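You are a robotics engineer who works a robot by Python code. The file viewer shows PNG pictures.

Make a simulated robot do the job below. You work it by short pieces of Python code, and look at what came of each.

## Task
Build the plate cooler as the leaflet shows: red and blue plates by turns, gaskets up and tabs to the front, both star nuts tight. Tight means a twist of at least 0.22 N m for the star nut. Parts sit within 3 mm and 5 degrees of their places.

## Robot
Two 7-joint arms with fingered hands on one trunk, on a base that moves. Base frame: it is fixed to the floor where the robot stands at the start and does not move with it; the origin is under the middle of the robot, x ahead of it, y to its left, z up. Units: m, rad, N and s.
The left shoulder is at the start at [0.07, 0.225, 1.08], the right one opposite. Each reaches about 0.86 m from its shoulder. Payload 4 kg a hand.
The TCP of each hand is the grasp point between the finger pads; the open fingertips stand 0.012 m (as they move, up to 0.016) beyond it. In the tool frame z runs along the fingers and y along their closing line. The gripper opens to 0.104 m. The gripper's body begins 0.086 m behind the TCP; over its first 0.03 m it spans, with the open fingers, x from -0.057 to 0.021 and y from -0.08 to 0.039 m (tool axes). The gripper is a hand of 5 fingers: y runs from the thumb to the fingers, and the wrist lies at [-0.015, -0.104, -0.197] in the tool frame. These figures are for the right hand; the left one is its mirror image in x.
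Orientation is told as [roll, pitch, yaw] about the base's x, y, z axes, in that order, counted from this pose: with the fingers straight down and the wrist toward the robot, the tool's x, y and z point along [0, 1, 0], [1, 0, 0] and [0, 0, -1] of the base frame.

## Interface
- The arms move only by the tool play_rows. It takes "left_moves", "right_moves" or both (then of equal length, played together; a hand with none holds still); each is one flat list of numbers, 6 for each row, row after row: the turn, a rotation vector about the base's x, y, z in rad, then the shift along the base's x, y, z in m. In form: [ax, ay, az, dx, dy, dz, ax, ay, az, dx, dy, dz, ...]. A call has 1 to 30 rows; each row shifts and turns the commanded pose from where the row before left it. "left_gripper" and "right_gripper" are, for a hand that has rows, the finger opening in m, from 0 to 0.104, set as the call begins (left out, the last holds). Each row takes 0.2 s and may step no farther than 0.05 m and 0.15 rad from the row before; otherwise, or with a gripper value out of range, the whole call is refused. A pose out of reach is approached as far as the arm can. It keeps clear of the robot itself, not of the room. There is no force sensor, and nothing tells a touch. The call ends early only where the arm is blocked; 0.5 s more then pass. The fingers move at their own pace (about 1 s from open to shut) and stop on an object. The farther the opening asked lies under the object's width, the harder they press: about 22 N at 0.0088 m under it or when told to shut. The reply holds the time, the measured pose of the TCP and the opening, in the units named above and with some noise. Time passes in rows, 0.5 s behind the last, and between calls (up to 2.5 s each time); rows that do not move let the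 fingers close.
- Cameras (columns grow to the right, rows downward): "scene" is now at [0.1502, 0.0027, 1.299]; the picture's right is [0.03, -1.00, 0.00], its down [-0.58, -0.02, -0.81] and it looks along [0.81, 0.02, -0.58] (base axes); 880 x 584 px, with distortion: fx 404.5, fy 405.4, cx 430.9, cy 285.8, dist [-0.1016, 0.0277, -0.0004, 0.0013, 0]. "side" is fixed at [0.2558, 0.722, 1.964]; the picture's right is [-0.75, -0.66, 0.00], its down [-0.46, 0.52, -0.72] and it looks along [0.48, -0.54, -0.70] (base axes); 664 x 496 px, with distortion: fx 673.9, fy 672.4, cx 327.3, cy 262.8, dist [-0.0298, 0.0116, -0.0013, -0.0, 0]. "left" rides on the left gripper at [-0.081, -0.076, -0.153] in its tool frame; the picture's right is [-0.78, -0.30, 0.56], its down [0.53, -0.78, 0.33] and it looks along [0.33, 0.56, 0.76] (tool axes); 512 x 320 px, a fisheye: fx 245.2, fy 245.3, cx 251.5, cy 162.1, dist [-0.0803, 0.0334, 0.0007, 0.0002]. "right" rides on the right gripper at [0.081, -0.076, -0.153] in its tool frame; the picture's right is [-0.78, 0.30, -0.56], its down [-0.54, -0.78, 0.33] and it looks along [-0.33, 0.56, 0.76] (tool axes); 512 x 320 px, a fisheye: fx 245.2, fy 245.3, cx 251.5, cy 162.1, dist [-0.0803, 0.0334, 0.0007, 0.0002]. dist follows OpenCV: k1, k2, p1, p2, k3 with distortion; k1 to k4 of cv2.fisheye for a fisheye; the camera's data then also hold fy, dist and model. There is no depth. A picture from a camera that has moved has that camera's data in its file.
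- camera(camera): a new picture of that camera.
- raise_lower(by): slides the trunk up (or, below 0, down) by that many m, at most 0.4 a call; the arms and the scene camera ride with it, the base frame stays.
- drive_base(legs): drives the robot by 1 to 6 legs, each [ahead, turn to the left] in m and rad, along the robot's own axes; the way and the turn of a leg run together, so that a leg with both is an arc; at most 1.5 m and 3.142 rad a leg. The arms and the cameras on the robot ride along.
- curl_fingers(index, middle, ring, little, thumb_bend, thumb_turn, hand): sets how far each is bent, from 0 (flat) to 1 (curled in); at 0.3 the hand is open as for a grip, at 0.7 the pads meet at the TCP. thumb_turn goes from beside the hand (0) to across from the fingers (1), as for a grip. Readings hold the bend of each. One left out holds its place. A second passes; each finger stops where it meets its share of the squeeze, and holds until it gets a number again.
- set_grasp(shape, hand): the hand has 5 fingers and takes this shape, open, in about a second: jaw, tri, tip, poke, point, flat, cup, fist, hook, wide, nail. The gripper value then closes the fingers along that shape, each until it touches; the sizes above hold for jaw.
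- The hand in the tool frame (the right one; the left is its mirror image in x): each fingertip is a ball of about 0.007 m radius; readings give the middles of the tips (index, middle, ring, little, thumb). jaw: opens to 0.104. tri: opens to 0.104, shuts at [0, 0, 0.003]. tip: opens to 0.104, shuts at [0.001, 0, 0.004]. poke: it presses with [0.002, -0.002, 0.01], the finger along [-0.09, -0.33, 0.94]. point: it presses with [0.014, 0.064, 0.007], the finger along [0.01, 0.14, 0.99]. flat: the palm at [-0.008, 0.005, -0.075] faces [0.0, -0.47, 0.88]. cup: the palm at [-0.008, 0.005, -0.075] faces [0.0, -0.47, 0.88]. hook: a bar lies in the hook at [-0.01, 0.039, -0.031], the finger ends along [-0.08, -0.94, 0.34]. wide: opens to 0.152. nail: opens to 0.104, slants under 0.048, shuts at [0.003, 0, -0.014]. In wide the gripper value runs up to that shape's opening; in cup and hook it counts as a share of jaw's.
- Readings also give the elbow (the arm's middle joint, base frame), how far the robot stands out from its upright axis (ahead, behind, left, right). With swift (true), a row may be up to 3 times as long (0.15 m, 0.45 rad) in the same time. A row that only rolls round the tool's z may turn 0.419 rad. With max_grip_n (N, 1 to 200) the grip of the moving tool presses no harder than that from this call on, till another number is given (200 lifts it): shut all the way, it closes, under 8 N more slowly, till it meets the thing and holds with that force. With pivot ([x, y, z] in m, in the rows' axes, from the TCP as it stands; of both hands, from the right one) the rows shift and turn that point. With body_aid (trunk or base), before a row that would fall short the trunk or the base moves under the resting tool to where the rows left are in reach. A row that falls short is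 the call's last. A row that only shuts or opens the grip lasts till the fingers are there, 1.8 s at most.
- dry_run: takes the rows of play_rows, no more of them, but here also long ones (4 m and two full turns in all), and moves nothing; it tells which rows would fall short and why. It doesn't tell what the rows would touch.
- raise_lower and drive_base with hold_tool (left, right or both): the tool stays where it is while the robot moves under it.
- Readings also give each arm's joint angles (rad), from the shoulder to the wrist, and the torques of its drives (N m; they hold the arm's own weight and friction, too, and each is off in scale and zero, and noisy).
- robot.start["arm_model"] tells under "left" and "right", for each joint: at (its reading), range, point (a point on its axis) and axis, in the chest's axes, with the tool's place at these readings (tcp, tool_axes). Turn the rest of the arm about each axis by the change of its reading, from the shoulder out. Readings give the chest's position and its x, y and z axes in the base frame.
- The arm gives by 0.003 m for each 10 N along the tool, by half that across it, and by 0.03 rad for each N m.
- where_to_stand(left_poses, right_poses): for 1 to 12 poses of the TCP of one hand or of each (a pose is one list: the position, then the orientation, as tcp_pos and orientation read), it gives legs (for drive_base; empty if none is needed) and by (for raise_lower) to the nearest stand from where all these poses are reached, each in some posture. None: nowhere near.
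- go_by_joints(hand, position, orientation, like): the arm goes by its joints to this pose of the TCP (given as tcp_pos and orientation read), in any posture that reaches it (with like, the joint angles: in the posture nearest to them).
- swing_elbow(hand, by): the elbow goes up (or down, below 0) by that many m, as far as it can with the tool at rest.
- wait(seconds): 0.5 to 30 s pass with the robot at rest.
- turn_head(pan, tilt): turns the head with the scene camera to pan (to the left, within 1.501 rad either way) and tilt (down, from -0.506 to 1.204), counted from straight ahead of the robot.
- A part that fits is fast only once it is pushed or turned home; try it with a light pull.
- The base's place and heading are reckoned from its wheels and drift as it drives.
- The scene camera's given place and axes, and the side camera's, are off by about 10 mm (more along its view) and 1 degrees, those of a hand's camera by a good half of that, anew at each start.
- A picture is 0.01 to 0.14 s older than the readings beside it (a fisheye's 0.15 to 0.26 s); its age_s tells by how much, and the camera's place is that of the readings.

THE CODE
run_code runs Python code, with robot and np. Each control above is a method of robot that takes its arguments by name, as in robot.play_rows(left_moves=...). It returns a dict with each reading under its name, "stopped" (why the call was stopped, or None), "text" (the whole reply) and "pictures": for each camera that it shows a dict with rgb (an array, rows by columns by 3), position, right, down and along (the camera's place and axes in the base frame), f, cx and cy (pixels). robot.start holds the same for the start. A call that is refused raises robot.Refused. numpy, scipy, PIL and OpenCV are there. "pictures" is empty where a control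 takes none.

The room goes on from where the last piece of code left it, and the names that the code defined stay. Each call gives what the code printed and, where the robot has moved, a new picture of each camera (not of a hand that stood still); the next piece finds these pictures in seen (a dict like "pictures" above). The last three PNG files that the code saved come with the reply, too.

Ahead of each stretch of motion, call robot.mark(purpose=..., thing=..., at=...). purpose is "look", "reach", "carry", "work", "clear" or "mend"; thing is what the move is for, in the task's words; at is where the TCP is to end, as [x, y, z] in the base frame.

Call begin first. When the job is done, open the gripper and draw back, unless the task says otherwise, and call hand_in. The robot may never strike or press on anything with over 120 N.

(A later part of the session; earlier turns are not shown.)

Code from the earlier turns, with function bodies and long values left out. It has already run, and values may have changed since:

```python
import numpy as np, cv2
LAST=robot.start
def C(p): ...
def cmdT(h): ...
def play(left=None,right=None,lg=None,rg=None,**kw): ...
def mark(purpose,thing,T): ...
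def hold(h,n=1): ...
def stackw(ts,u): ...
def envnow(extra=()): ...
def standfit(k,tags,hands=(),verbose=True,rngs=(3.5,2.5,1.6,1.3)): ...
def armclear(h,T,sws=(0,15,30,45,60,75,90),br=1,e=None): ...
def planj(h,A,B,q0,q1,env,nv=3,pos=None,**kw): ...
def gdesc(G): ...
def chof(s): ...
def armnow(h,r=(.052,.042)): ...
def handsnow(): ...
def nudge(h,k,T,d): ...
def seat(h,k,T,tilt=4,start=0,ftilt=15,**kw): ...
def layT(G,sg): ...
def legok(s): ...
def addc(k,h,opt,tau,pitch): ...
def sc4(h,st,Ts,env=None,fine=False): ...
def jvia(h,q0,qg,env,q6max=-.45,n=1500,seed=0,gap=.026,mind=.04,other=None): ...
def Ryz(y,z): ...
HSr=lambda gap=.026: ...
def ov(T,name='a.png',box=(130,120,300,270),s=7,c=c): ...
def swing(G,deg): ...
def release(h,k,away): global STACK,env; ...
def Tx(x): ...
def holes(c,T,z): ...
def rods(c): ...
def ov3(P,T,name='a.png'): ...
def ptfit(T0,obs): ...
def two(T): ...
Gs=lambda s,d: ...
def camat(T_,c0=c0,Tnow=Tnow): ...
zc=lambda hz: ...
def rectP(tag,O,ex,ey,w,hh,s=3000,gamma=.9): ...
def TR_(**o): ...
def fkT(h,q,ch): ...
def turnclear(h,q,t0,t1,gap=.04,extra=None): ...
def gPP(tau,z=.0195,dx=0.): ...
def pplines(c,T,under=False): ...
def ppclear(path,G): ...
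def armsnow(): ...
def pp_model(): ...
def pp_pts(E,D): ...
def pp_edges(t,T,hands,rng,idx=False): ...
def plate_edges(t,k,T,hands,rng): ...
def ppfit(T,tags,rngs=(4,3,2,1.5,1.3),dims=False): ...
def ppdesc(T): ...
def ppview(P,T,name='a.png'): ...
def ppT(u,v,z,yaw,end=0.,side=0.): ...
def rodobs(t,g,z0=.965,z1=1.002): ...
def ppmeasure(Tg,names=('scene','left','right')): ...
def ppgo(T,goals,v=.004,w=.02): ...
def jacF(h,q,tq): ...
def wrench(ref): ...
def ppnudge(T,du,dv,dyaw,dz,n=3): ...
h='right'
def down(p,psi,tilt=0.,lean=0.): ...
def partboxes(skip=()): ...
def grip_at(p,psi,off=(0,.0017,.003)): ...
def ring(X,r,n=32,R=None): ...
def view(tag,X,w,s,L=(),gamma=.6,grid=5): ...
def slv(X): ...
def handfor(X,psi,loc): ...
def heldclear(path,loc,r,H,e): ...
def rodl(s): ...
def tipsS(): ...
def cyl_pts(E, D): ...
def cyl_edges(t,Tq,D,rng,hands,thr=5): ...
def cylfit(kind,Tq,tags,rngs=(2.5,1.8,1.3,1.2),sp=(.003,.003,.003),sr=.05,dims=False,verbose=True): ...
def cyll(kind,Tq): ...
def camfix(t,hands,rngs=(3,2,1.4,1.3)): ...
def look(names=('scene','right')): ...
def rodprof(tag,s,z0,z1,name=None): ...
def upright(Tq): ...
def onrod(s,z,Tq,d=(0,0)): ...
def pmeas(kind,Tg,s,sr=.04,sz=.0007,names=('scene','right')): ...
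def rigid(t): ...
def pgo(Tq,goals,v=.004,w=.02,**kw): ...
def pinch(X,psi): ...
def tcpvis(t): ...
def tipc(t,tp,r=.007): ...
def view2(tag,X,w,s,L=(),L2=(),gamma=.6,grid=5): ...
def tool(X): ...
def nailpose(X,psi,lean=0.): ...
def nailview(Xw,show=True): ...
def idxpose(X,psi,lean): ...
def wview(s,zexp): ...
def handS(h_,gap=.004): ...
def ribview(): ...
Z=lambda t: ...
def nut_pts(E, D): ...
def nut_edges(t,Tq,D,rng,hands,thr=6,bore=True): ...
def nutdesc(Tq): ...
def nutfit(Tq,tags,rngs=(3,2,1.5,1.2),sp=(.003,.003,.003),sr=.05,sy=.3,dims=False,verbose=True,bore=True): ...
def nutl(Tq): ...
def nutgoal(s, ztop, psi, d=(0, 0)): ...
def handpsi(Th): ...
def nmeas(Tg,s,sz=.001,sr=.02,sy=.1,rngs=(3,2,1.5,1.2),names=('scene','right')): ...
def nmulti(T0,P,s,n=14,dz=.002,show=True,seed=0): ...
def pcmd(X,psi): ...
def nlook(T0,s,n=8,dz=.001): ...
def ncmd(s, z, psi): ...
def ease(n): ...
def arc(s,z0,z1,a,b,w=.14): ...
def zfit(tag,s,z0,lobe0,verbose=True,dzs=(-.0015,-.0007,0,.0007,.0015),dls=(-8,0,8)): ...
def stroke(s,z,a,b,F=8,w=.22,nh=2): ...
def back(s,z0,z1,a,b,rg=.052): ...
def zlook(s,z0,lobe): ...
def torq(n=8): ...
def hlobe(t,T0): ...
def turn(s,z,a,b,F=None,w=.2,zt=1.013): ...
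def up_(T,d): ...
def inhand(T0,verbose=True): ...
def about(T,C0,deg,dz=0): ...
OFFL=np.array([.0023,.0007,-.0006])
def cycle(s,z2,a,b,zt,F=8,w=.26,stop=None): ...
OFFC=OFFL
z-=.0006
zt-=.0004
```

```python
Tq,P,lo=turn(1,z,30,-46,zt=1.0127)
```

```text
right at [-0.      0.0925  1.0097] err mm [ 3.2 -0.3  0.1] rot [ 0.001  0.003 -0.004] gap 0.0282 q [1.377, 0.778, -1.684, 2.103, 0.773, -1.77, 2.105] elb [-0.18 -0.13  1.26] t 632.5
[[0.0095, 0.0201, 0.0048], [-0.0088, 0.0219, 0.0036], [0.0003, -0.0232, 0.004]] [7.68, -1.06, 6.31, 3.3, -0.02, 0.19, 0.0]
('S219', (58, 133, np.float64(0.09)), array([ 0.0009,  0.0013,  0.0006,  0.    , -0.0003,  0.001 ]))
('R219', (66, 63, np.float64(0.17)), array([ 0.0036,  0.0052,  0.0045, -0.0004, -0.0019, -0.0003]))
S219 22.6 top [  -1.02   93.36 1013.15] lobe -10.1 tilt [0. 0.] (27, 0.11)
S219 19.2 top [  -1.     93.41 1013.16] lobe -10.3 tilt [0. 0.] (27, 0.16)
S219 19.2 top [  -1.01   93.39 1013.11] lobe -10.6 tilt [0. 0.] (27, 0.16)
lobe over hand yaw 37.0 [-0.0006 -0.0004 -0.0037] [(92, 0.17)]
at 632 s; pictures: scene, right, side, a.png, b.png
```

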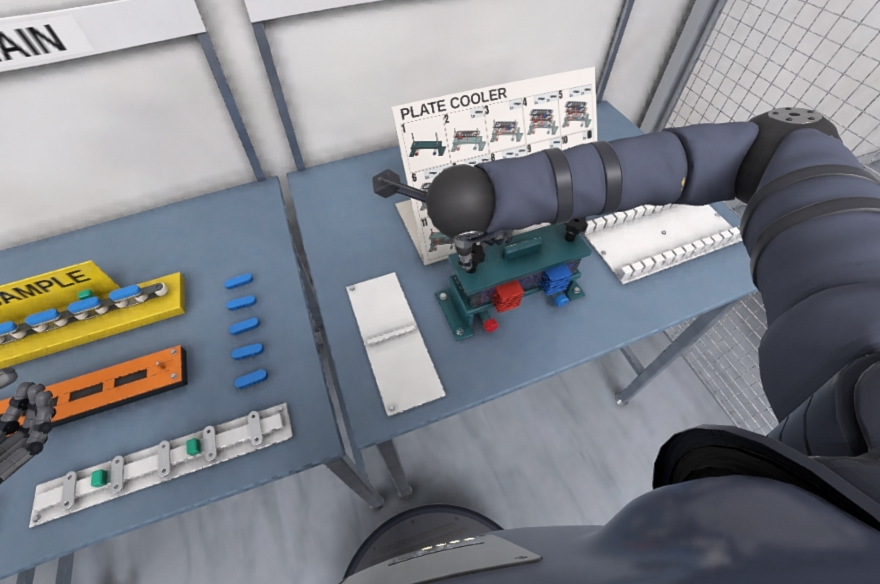

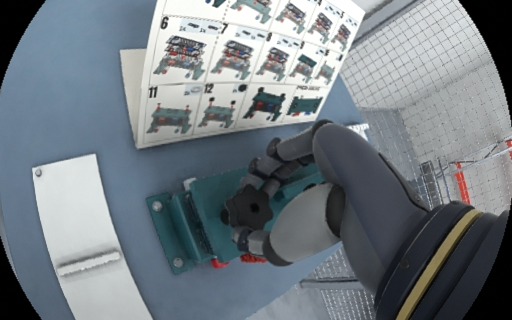

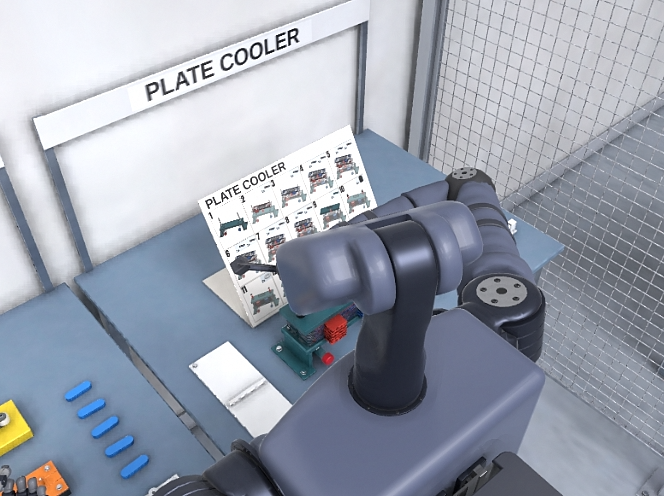

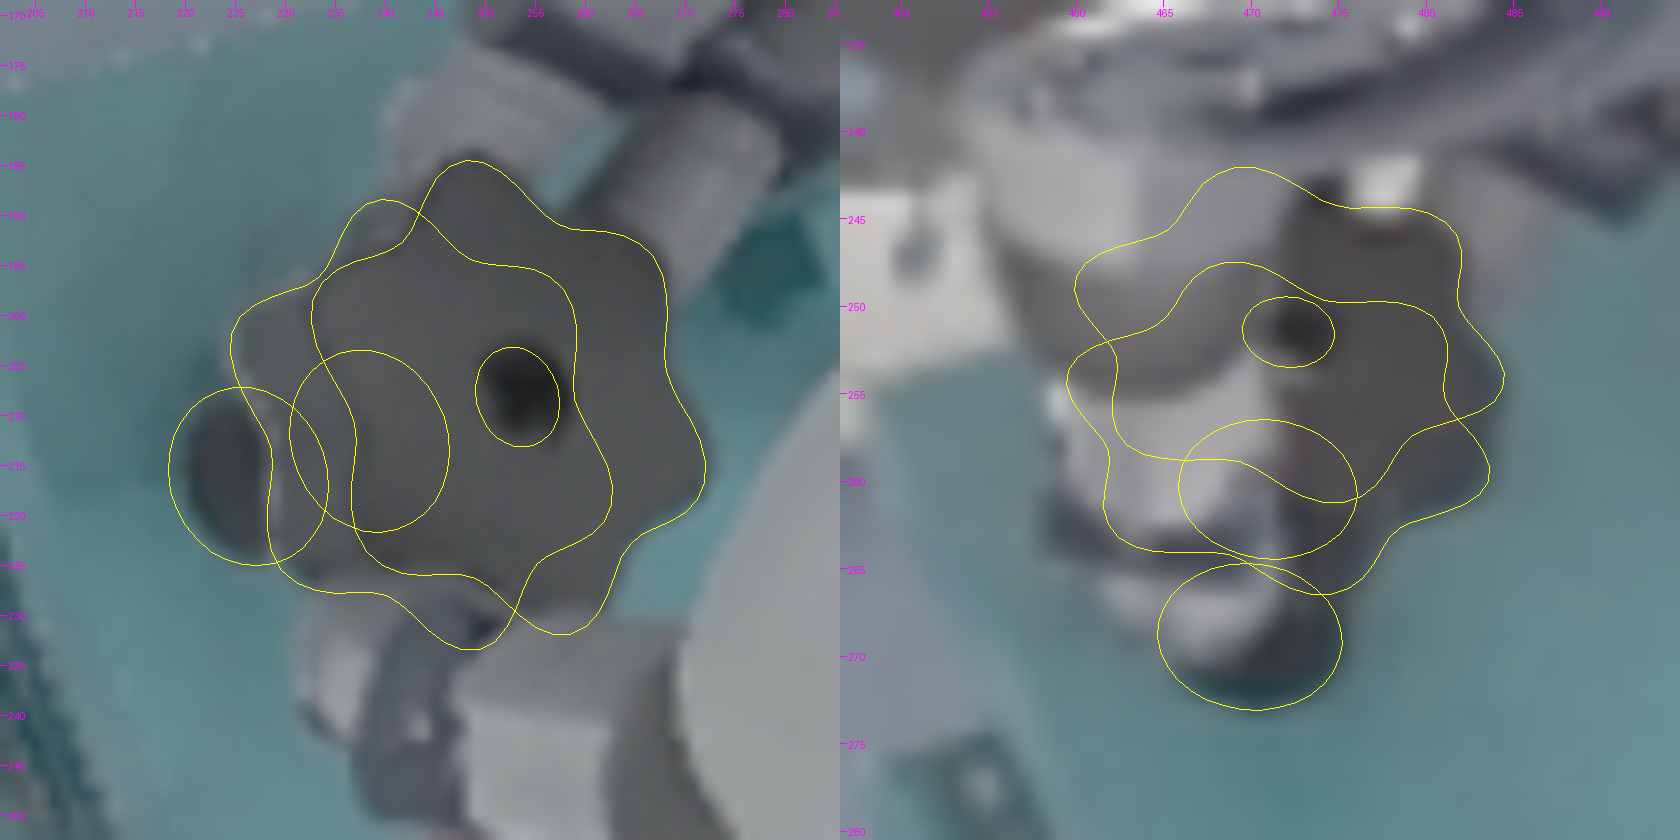

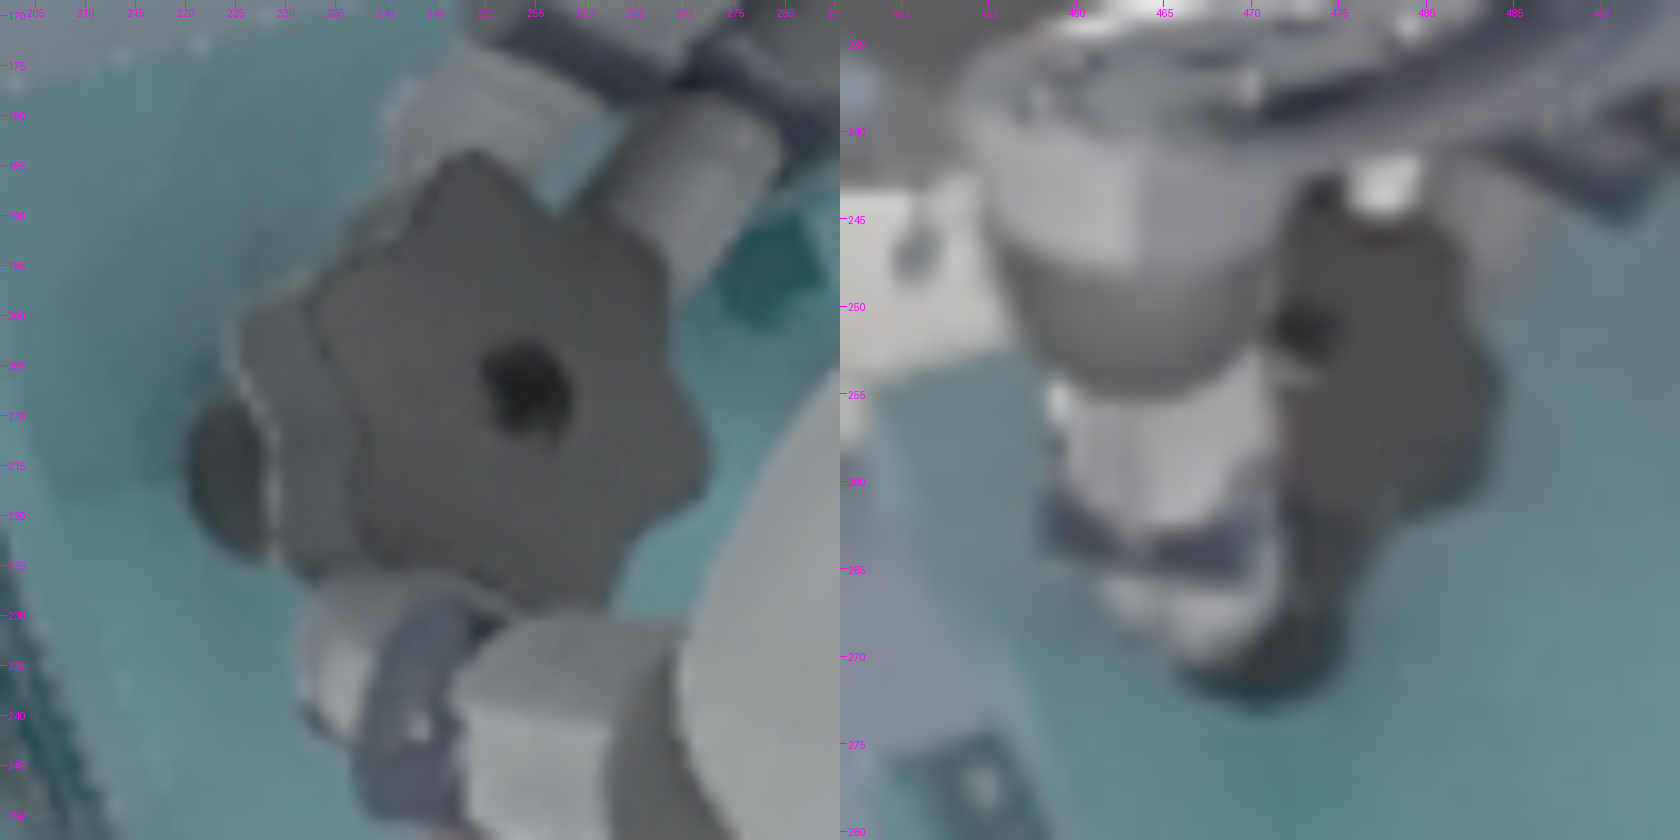

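```python
z-=.0005
Tq,P,lo=cycle(1,z,139,75,1.0126,w=.22)
ps=75
while abs(lo-35)<6 and LAST['right_joint torques'][6]<.2 and ps>-40:
    Tq,P,lo=turn(1,z,ps,ps-60,zt=1.0125);ps-=60
print(ps)
```

```text
right at [-0.0025  0.0935  1.0092] err mm [0.7 0.7 0.1] rot [-0.002 -0.004 -0.   ] gap 0.0519 q [1.459, 0.747, -1.7, 1.405, 2.149, -1.527, -1.88] elb [-0.17 -0.13  1.28] t 636.6
right at [-0.0006  0.0954  1.0076] err mm [ 2.6  2.6 -1.5] rot [ 0.002  0.001 -0.001] gap 0.0283 q [1.492, 1.07, -1.778, 1.812, 1.944, -0.81, -0.829] elb [-0.25 -0.2   1.29] t 640.1
[[0.0079, 0.0205, 0.0045], [-0.0072, 0.021, 0.0058], [-0.0009, -0.0234, 0.0036]] [7.72, 0.51, 7.56, 0.11, 0.3, 0.04, 0.05]
('S220', (60, 149, np.float64(0.1)), array([ 0.0009,  0.0004,  0.0004, -0.0005, -0.0002,  0.0005]))
('R220', (6, 88, np.float64(0.11)), array([ 0.0008,  0.0006,  0.0003, -0.0013, -0.0002, -0.0009]))
S220 41.2 top [  -0.98   93.33 1012.21] lobe 109.1 tilt [ 0.1 -0.1] (65, 0.19)
S220 41.2 top [  -0.99   93.33 1012.23] lobe 109.1 tilt [ 0.1 -0. ] (65, 0.19)
S220 40.6 top [  -0.97   93.36 1012.16] lobe 109.2 tilt [ 0.1 -0.1] (64, 0.19)
lobe over hand yaw 33.6 [ 0.     -0.0019 -0.0052] [(87, 0.14)]
right at [0.0014 0.0944 1.0092] err mm [4.7 1.6 0.1] rot [-0.002 -0.001  0.001] gap 0.0285 q [1.452, 1.105, -1.794, 2.161, 0.775, -0.925, 1.044] elb [-0.26 -0.2   1.29] t 641.9
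[[0.0079, 0.0205, 0.0045], [-0.0072, 0.021, 0.0058], [-0.0003, -0.0237, 0.0028]] [6.31, -0.67, 7.42, 2.33, -0.12, 0.06, 0.07]
('S221', (84, 144, np.float64(0.11)), array([ 0.0007,  0.0012,  0.0002,  0.0005, -0.0001,  0.0006]))
('R221', (36, 103, np.float64(0.06)), array([ 0.0026,  0.0033,  0.025 , -0.0026, -0.0033, -0.0005]))
S221 7.5 top [  -0.96   93.49 1009.68] lobe 54.7 tilt [ 0. -0.] (11, 0.17)
S221 6.6 top [  -0.96   93.49 1009.76] lobe 54.0 tilt [ 0. -0.] (10, 0.18)
S221 6.0 top [  -0.95   93.51 1011.03] lobe 43.7 tilt [ 0. -0.] (7, 0.1)
lobe over hand yaw 34.9 [ 0.0012 -0.0025 -0.0062] [(83, 0.25)]
right at [0.     0.0929 1.0096] err mm [3.3 0.1 0.5] rot [ 0.006 -0.006  0.002] gap 0.0286 q [1.365, 0.787, -1.686, 2.11, 0.749, -1.751, 2.089] elb [-0.18 -0.14  1.26] t 643.6
[[0.0079, 0.0205, 0.0045], [-0.0092, 0.0208, 0.005], [0.0016, -0.0239, 0.0021]] [7.58, -1.28, 6.72, 2.96, -0.06, 0.0, 0.05]
('S222', (62, 133, np.float64(0.11)), array([ 0.0013,  0.0015,  0.0003,  0.0005, -0.0007,  0.0011]))
('R222', (66, 63, np.float64(0.12)), array([ 0.0036,  0.0101,  0.0303, -0.0027, -0.0017,  0.0009]))
S222 21.2 top [  -0.95   93.49 1012.76] lobe -12.1 tilt [-0.  0.] (24, 0.09)
S222 20.7 top [  -0.96   93.48 1012.8 ] lobe -12.4 tilt [-0.  0.] (24, 0.1)
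S222 20.7 top [  -0.96   93.48 1012.8 ] lobe -12.1 tilt [-0.  0.] (24, 0.1)
lobe over hand yaw 33.6 [ 0.0012 -0.002  -0.0057] [(83, 0.23)]
-45
at 644 s; pictures: scene, side, a.png, b.png
```

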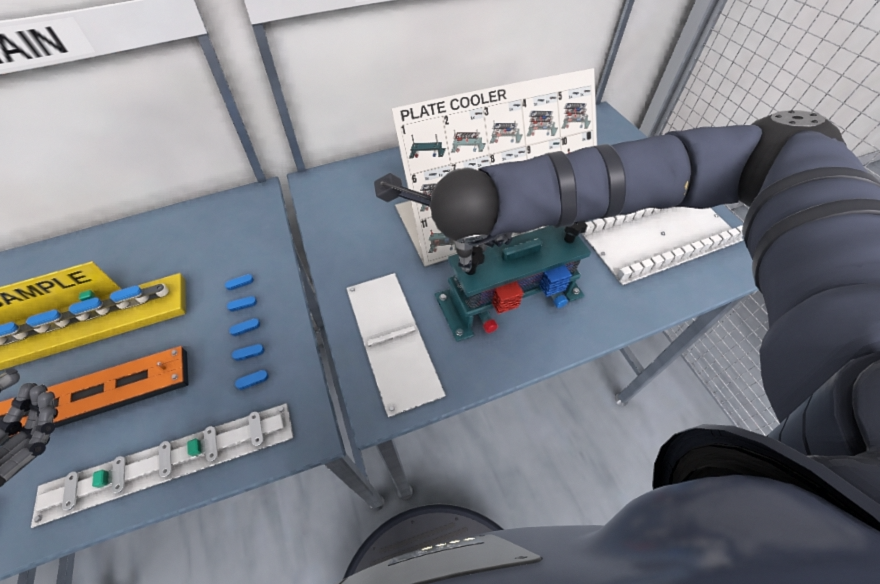

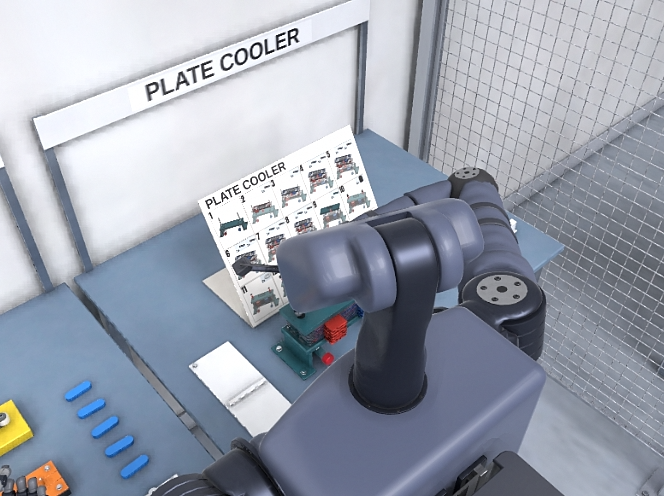

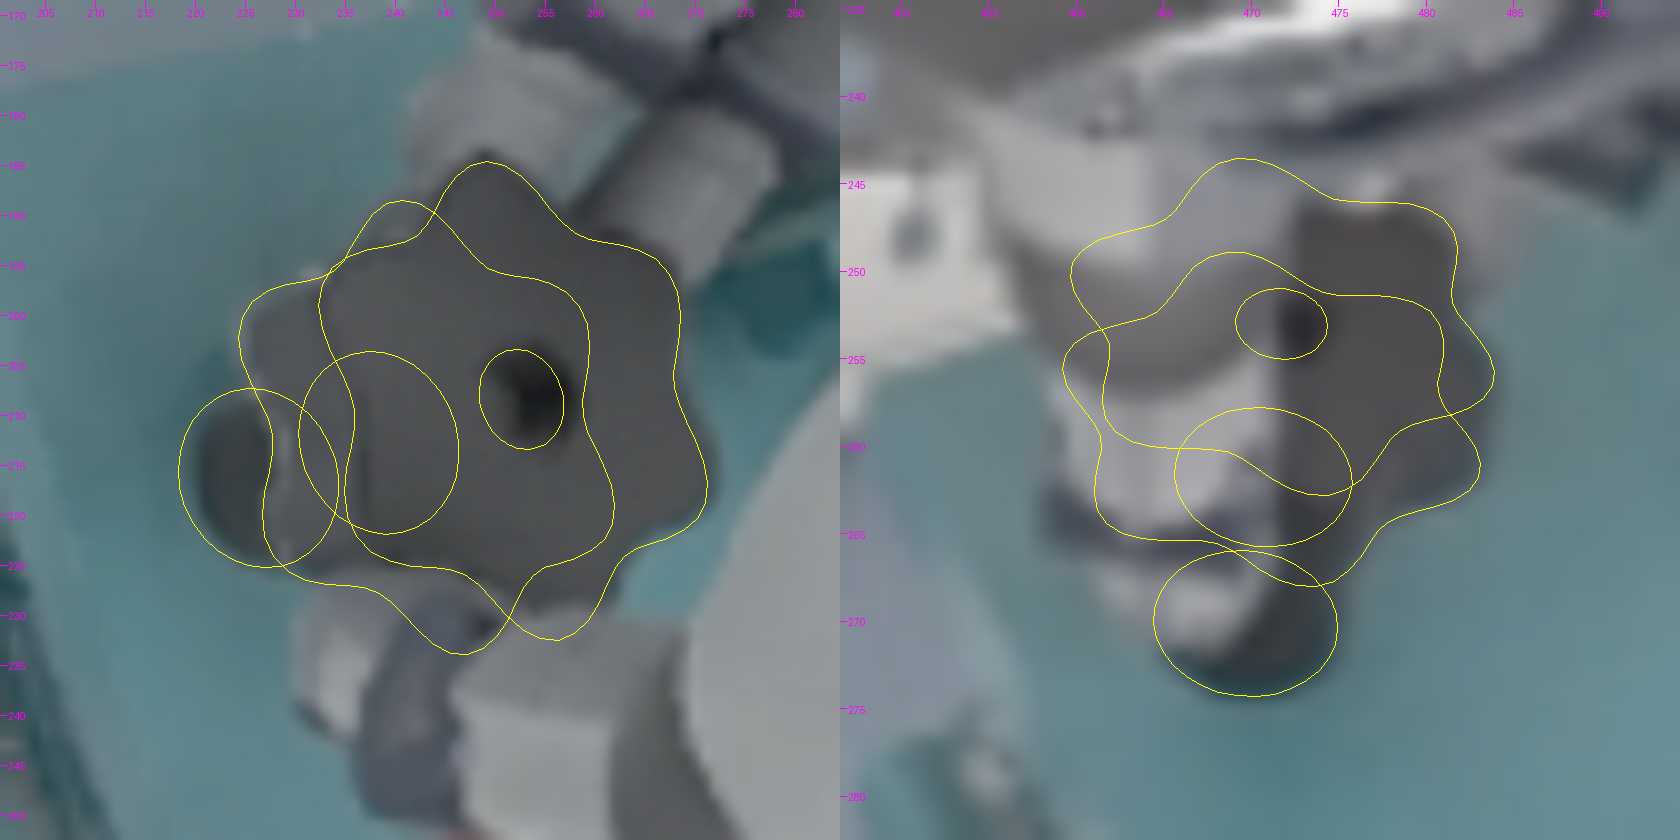

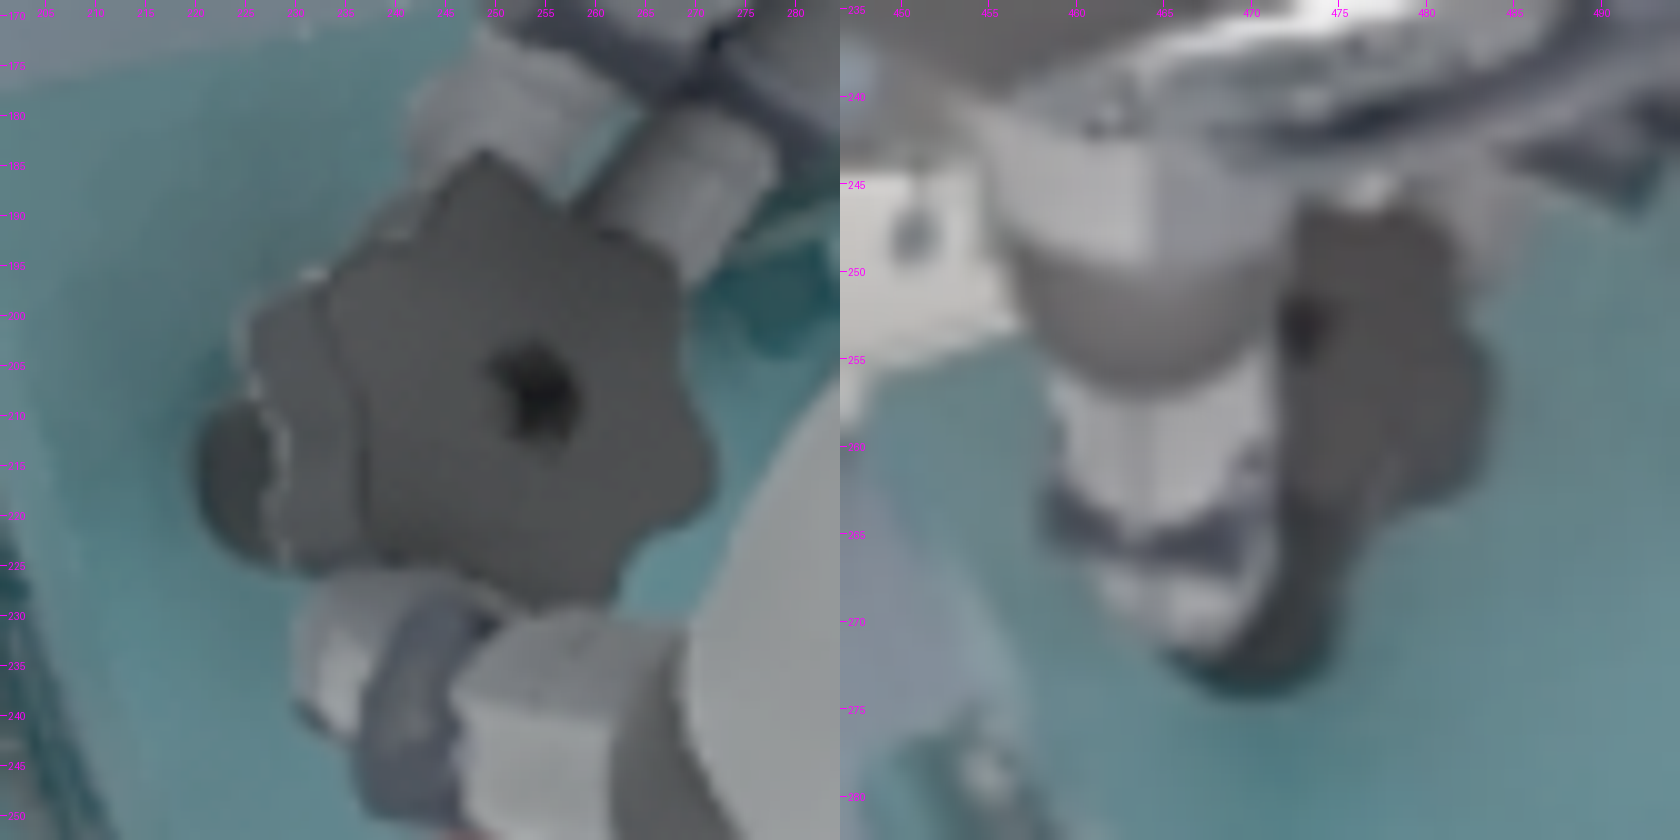

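```python
z-=.0005
Tq,P,lo=cycle(1,z,138,78,1.012,w=.22)
ps=78
while abs(lo-35)<6 and LAST['right_joint torques'][6]<.2 and ps>-40:
    nx=35 if ps==78 else (-5 if ps==35 else -45)
    Tq,P,lo=turn(1,z,ps,nx,zt=1.012);ps=nx
print(ps)
```

```text
right at [-0.0016  0.0929  1.0071] err mm [ 1.6  0.1 -1.5] rot [-0.001  0.005 -0.004] gap 0.0519 q [1.428, 0.747, -1.672, 1.395, 2.131, -1.525, -1.864] elb [-0.17 -0.13  1.28] t 647.7
right at [0.0012 0.0935 1.0085] err mm [ 4.5  0.7 -0.1] rot [-0.001 -0.003  0.   ] gap 0.0259 q [1.449, 1.058, -1.73, 1.784, 1.958, -0.848, -0.899] elb [-0.25 -0.19  1.28] t 651.2
[[0.0087, 0.0199, 0.0044], [-0.0088, 0.0193, 0.0032], [-0.0016, -0.0228, 0.0027]] [8.43, -0.28, 8.18, 2.6, 0.86, 0.22, 0.2]
('S223', (60, 159, np.float64(0.12)), array([ 0.0009,  0.0016, -0.0001,  0.0009, -0.0004,  0.0008]))
('R223', (6, 89, np.float64(0.1)), array([-0.0007,  0.0013,  0.0044, -0.0013, -0.0011,  0.0003]))
S223 55.3 top [  -0.89   93.51 1012.06] lobe 124.1 tilt [ 0.1 -0.1] (66, 0.11)
S223 53.6 top [  -0.9    93.5  1012.07] lobe 124.2 tilt [ 0.1 -0.1] (66, 0.12)
S223 50.0 top [  -0.88   93.54 1012.01] lobe 124.1 tilt [ 0.1 -0.1] (68, 0.15)
lobe over hand yaw 46.2 [ 0.0021 -0.0015 -0.0054] [(98, 0.2)]
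78
at 651 s; pictures: scene, right, side, a.png, b.png
```

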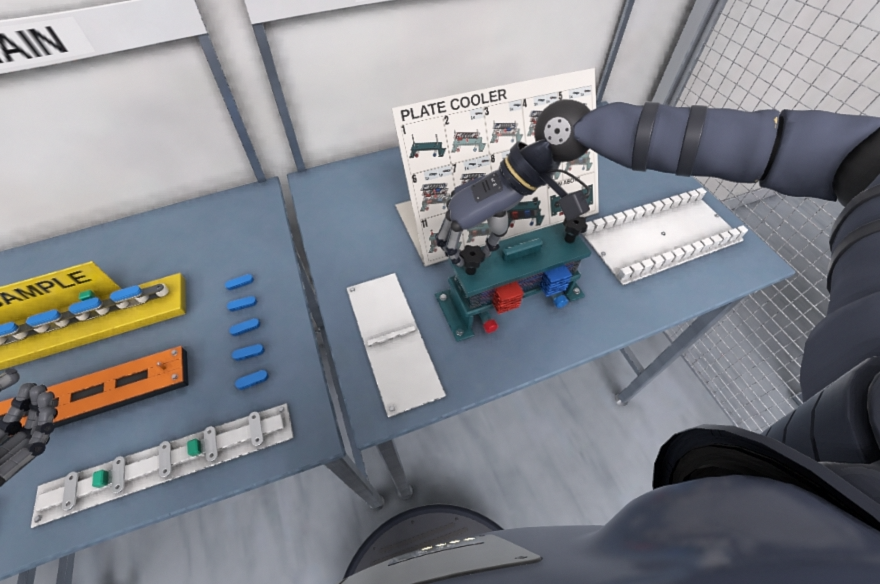

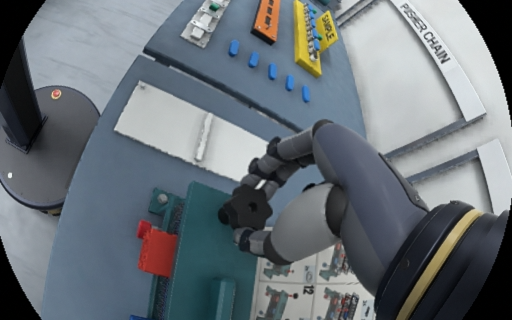

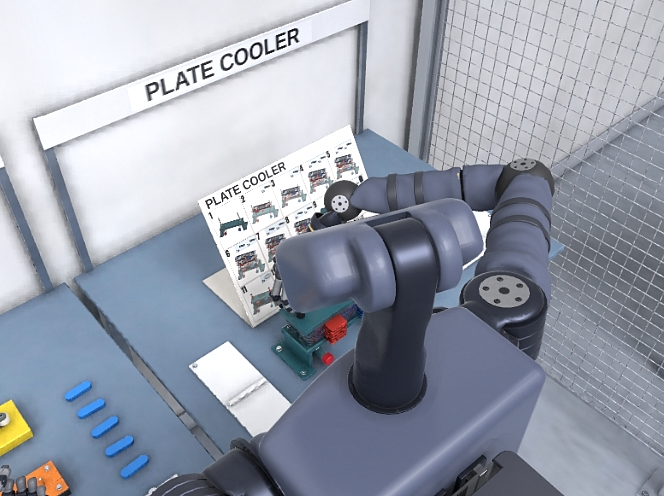

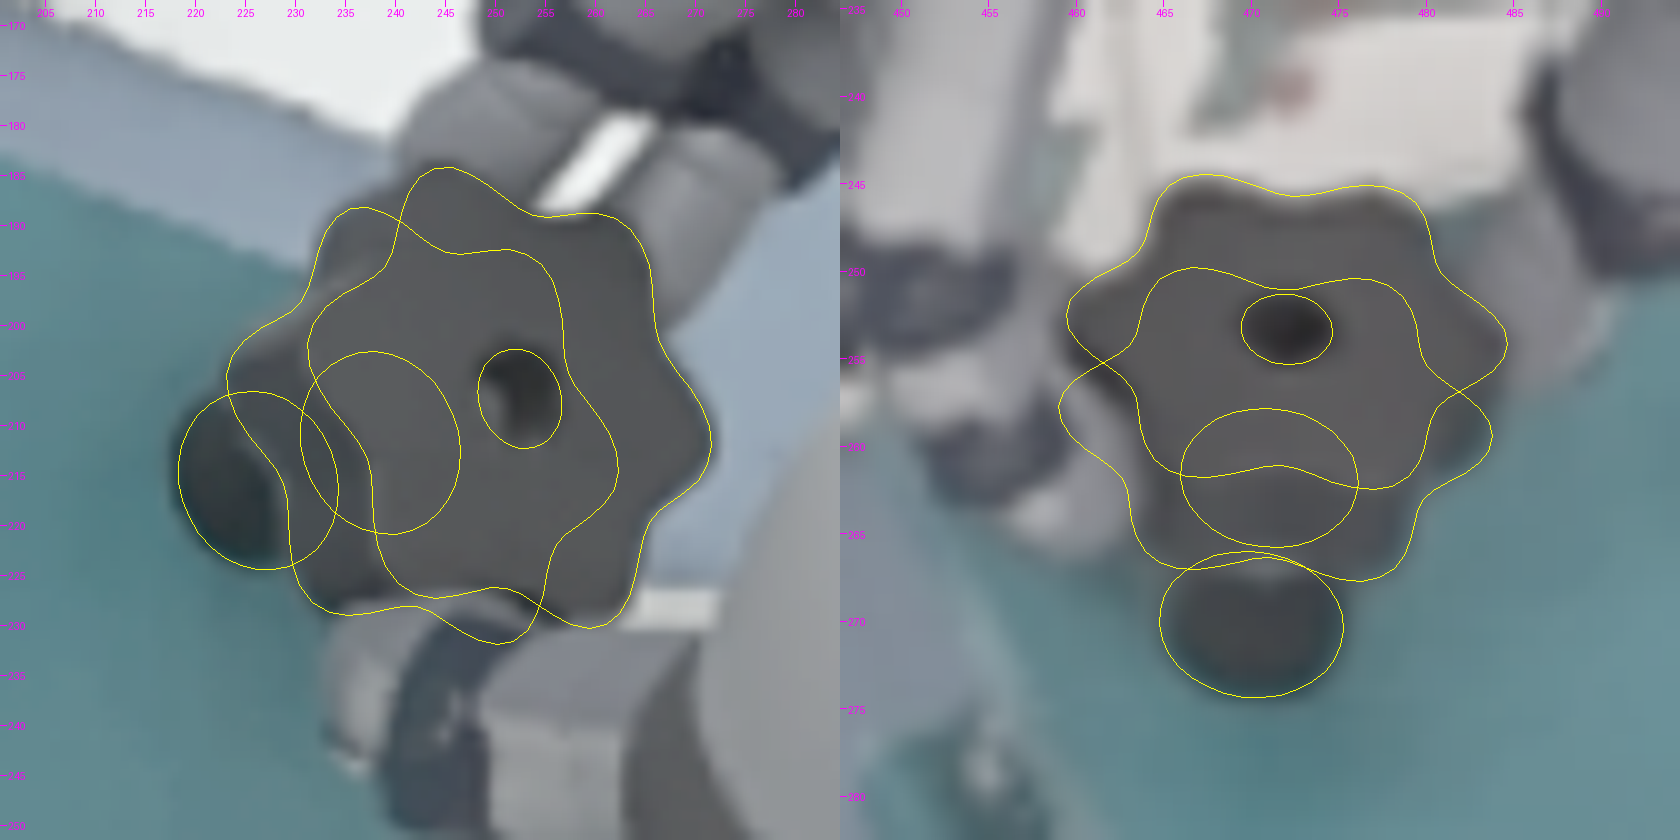

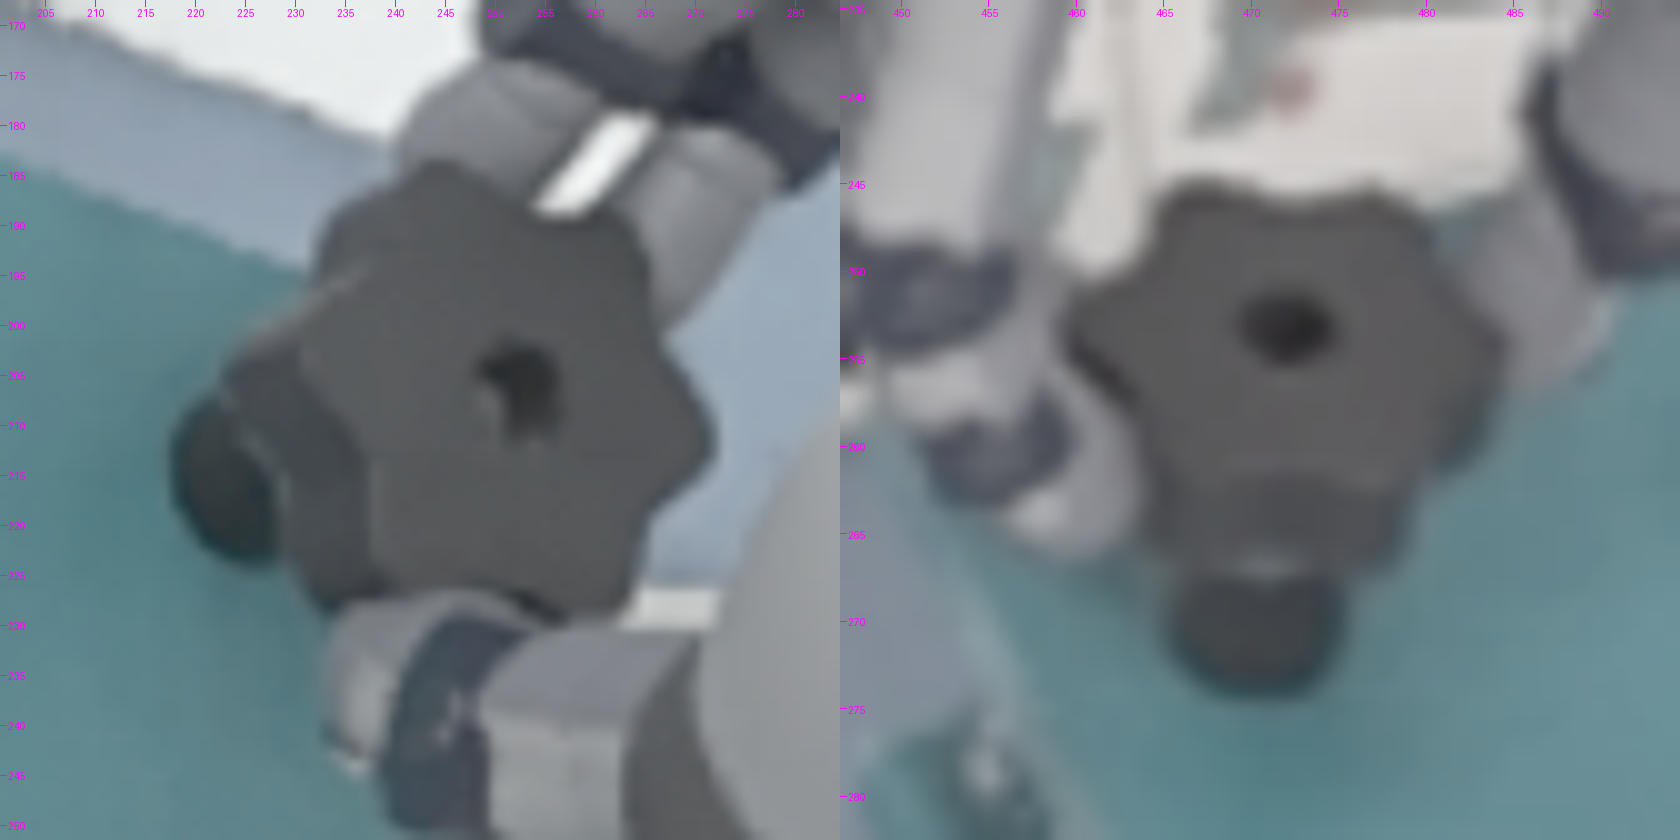

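```python
def tight(s,z,a,b,F,lobe):
    p=hold(h,2)+arc(s,z,z,a,b,w=.06)[1:];mark('work','star nut',p[-1])
    play(right=p,rg=0,max_grip_n=F)
    print(np.array(LAST['right_fingertips'])[[0,1,4]].round(4).tolist(),LAST['right_joint torques'])
    T,P=zlook(s,1.012,lobe);a_=hlobe(P['right'],T);return T,P,a_
Tq,P,lo=tight(1,z,78,68,16,118)
```

```text
right at [0.0011 0.0933 1.008 ] err mm [ 4.3  0.5 -0.6] rot [ 0.002 -0.006 -0.006] gap 0.0247 q [1.504, 1.096, -1.806, 1.861, 1.84, -0.73, -0.651] elb [-0.26 -0.2   1.29] t 652.9
[[0.0087, 0.0193, 0.0038], [-0.0088, 0.0193, 0.0032], [-0.0013, -0.0225, 0.0032]] [7.23, -0.91, 7.3, 2.72, 0.86, 0.0, 0.24]
('S224', (60, 137, np.float64(0.1)), array([ 0.0006,  0.0018, -0.0001,  0.0008, -0.0002,  0.0008]))
('R224', (6, 88, np.float64(0.13)), array([-0.0063,  0.0023,  0.0181, -0.0009, -0.0002, -0.0003]))
S224 57.8 top [  -0.86   93.56 1011.78] lobe 113.3 tilt [ 0.  -0.1] (67, 0.1)
S224 57.0 top [  -0.86   93.56 1011.75] lobe 113.5 tilt [ 0.1 -0.1] (68, 0.11)
S224 57.0 top [  -0.87   93.55 1011.8 ] lobe 113.3 tilt [ 0.1 -0.1] (68, 0.11)
lobe over hand yaw 45.2 [ 0.0025 -0.0008 -0.005 ] [(100, 0.16)]
at 653 s; pictures: scene, right, side, a.png, b.png
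```

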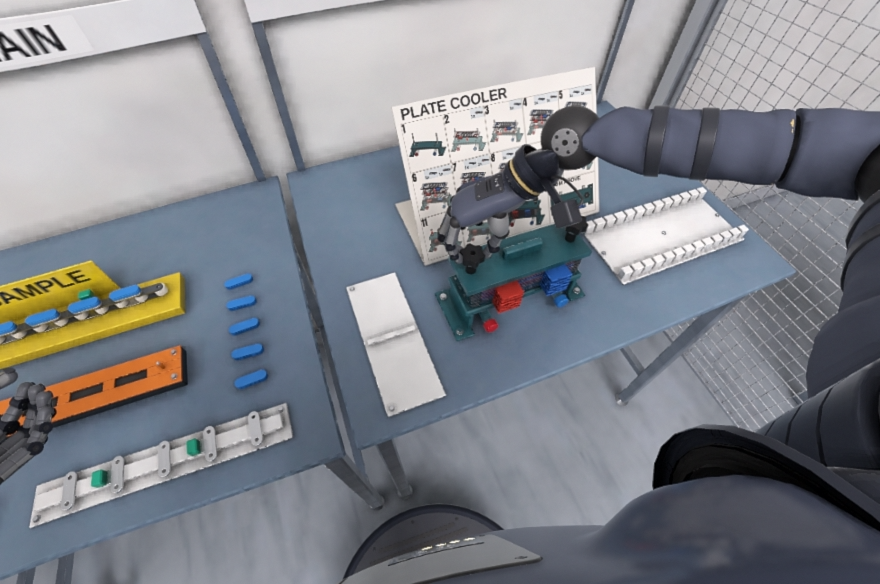

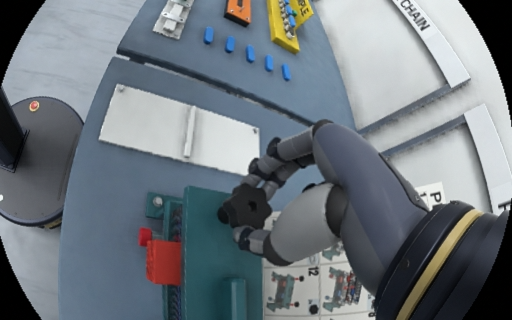

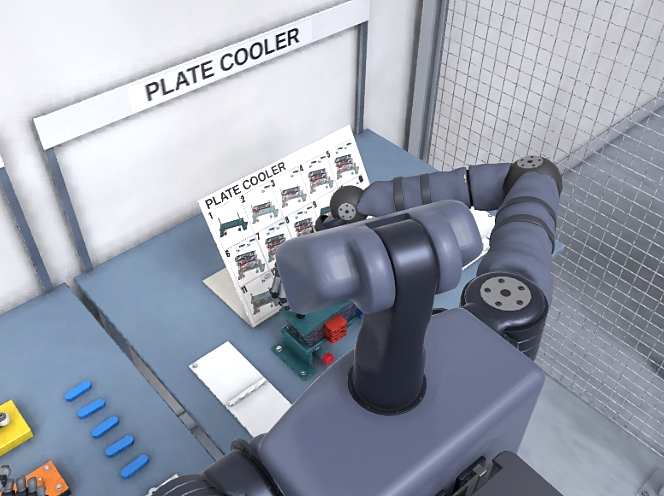

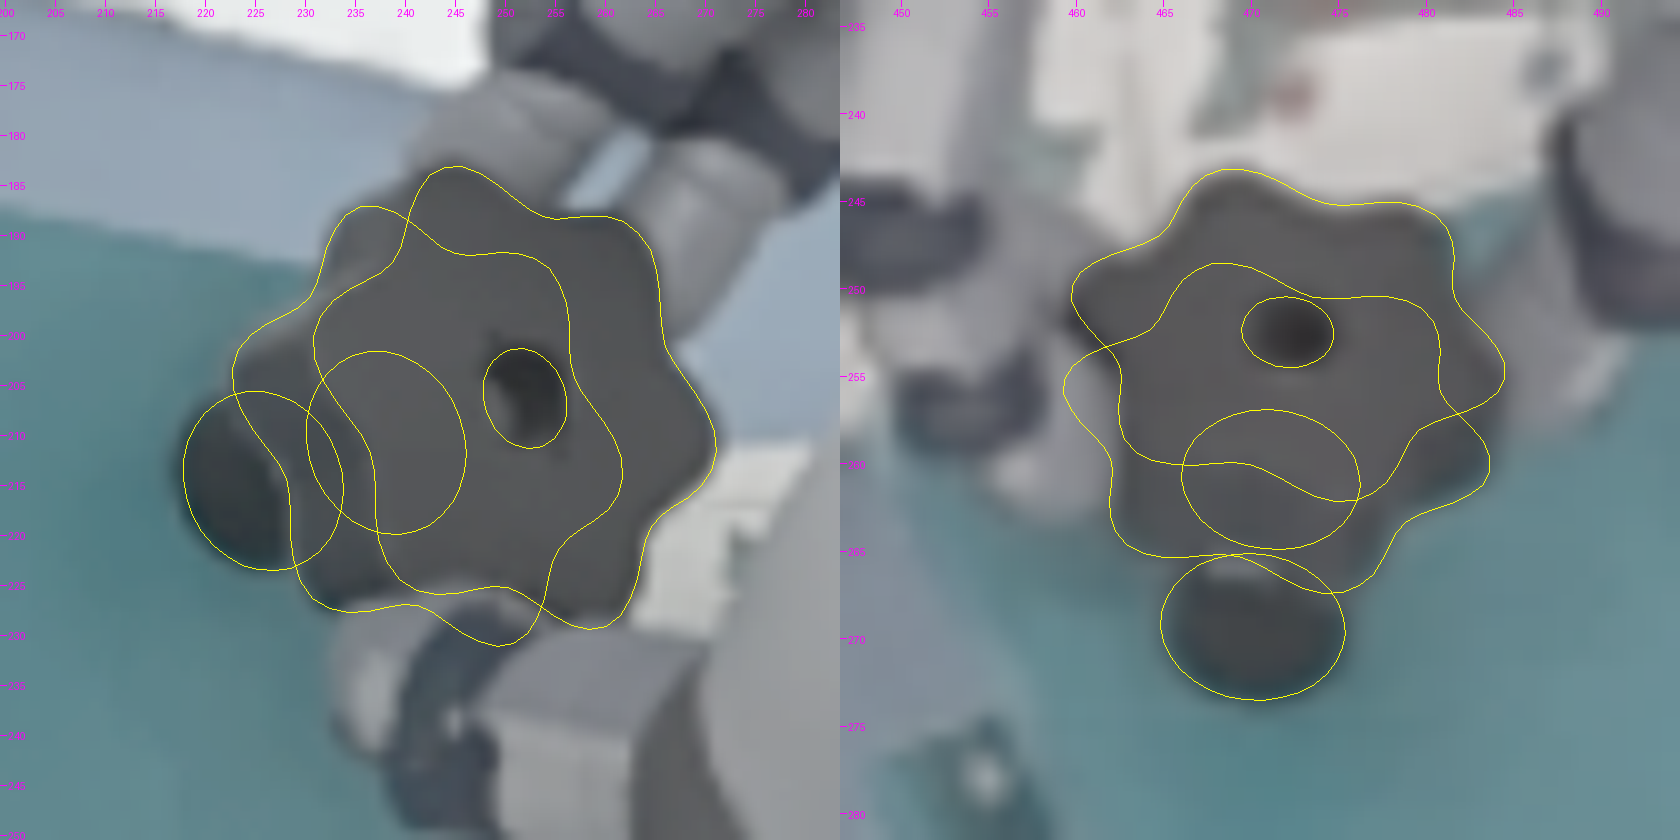

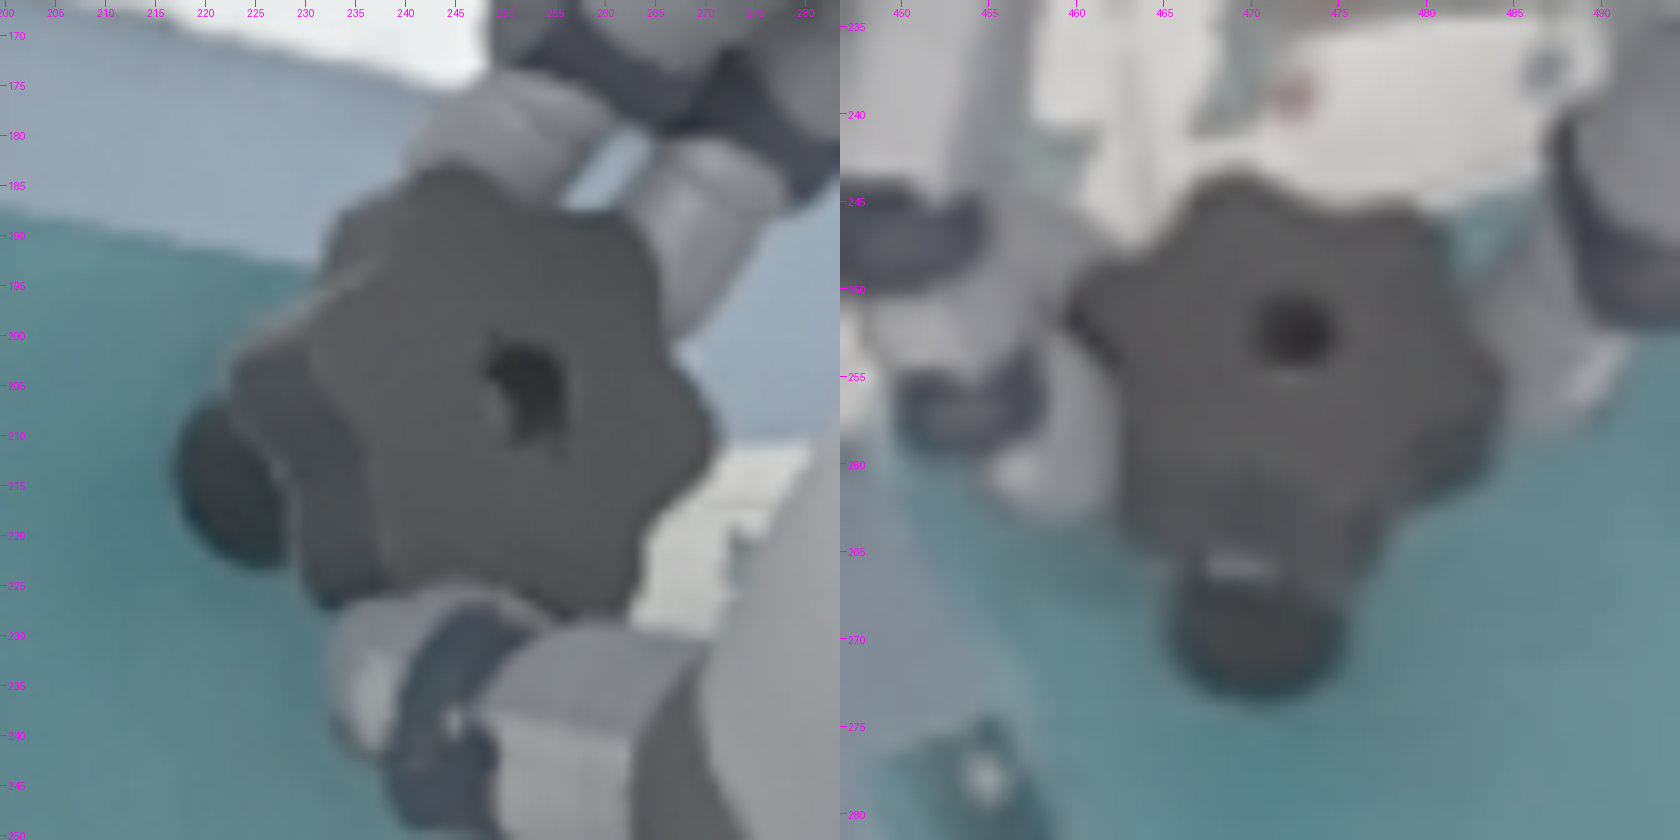

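```python
Tq,P,lo=tight(1,z,68,50,200,96)
```

```text
right at [-0.0002  0.0926  1.0073] err mm [ 3.1 -0.2 -1.3] rot [ 0.007 -0.003  0.009] gap 0.0218 q [1.538, 1.133, -1.873, 1.977, 1.475, -0.623, -0.082] elb [-0.27 -0.2   1.3 ] t 655.1
[[0.0087, 0.0193, 0.0038], [-0.0096, 0.018, 0.0041], [-0.0062, -0.0215, 0.002]] [7.5, -1.11, 7.69, 1.6, 0.59, 0.58, 0.4]
('S225', (70, 155, np.float64(0.1)), array([ 0.0012,  0.0014,  0.0003,  0.    , -0.0004,  0.0012]))
('R225', (12, 82, np.float64(0.15)), array([ 0.0003, -0.    ,  0.0004, -0.0012,  0.0001, -0.0003]))
S225 44.4 top [  -0.9    93.49 1011.95] lobe 108.0 tilt [ 0.1 -0.1] (65, 0.17)
S225 44.4 top [  -0.92   93.46 1011.97] lobe 108.4 tilt [ 0.1 -0.1] (65, 0.17)
S225 41.2 top [  -0.9    93.49 1011.96] lobe 107.8 tilt [ 0.1 -0.1] (65, 0.19)
lobe over hand yaw 57.4 [ 0.0007 -0.0003 -0.0047] [(100, 0.17)]
at 655 s; pictures: scene, right, side, a.png, b.png
```

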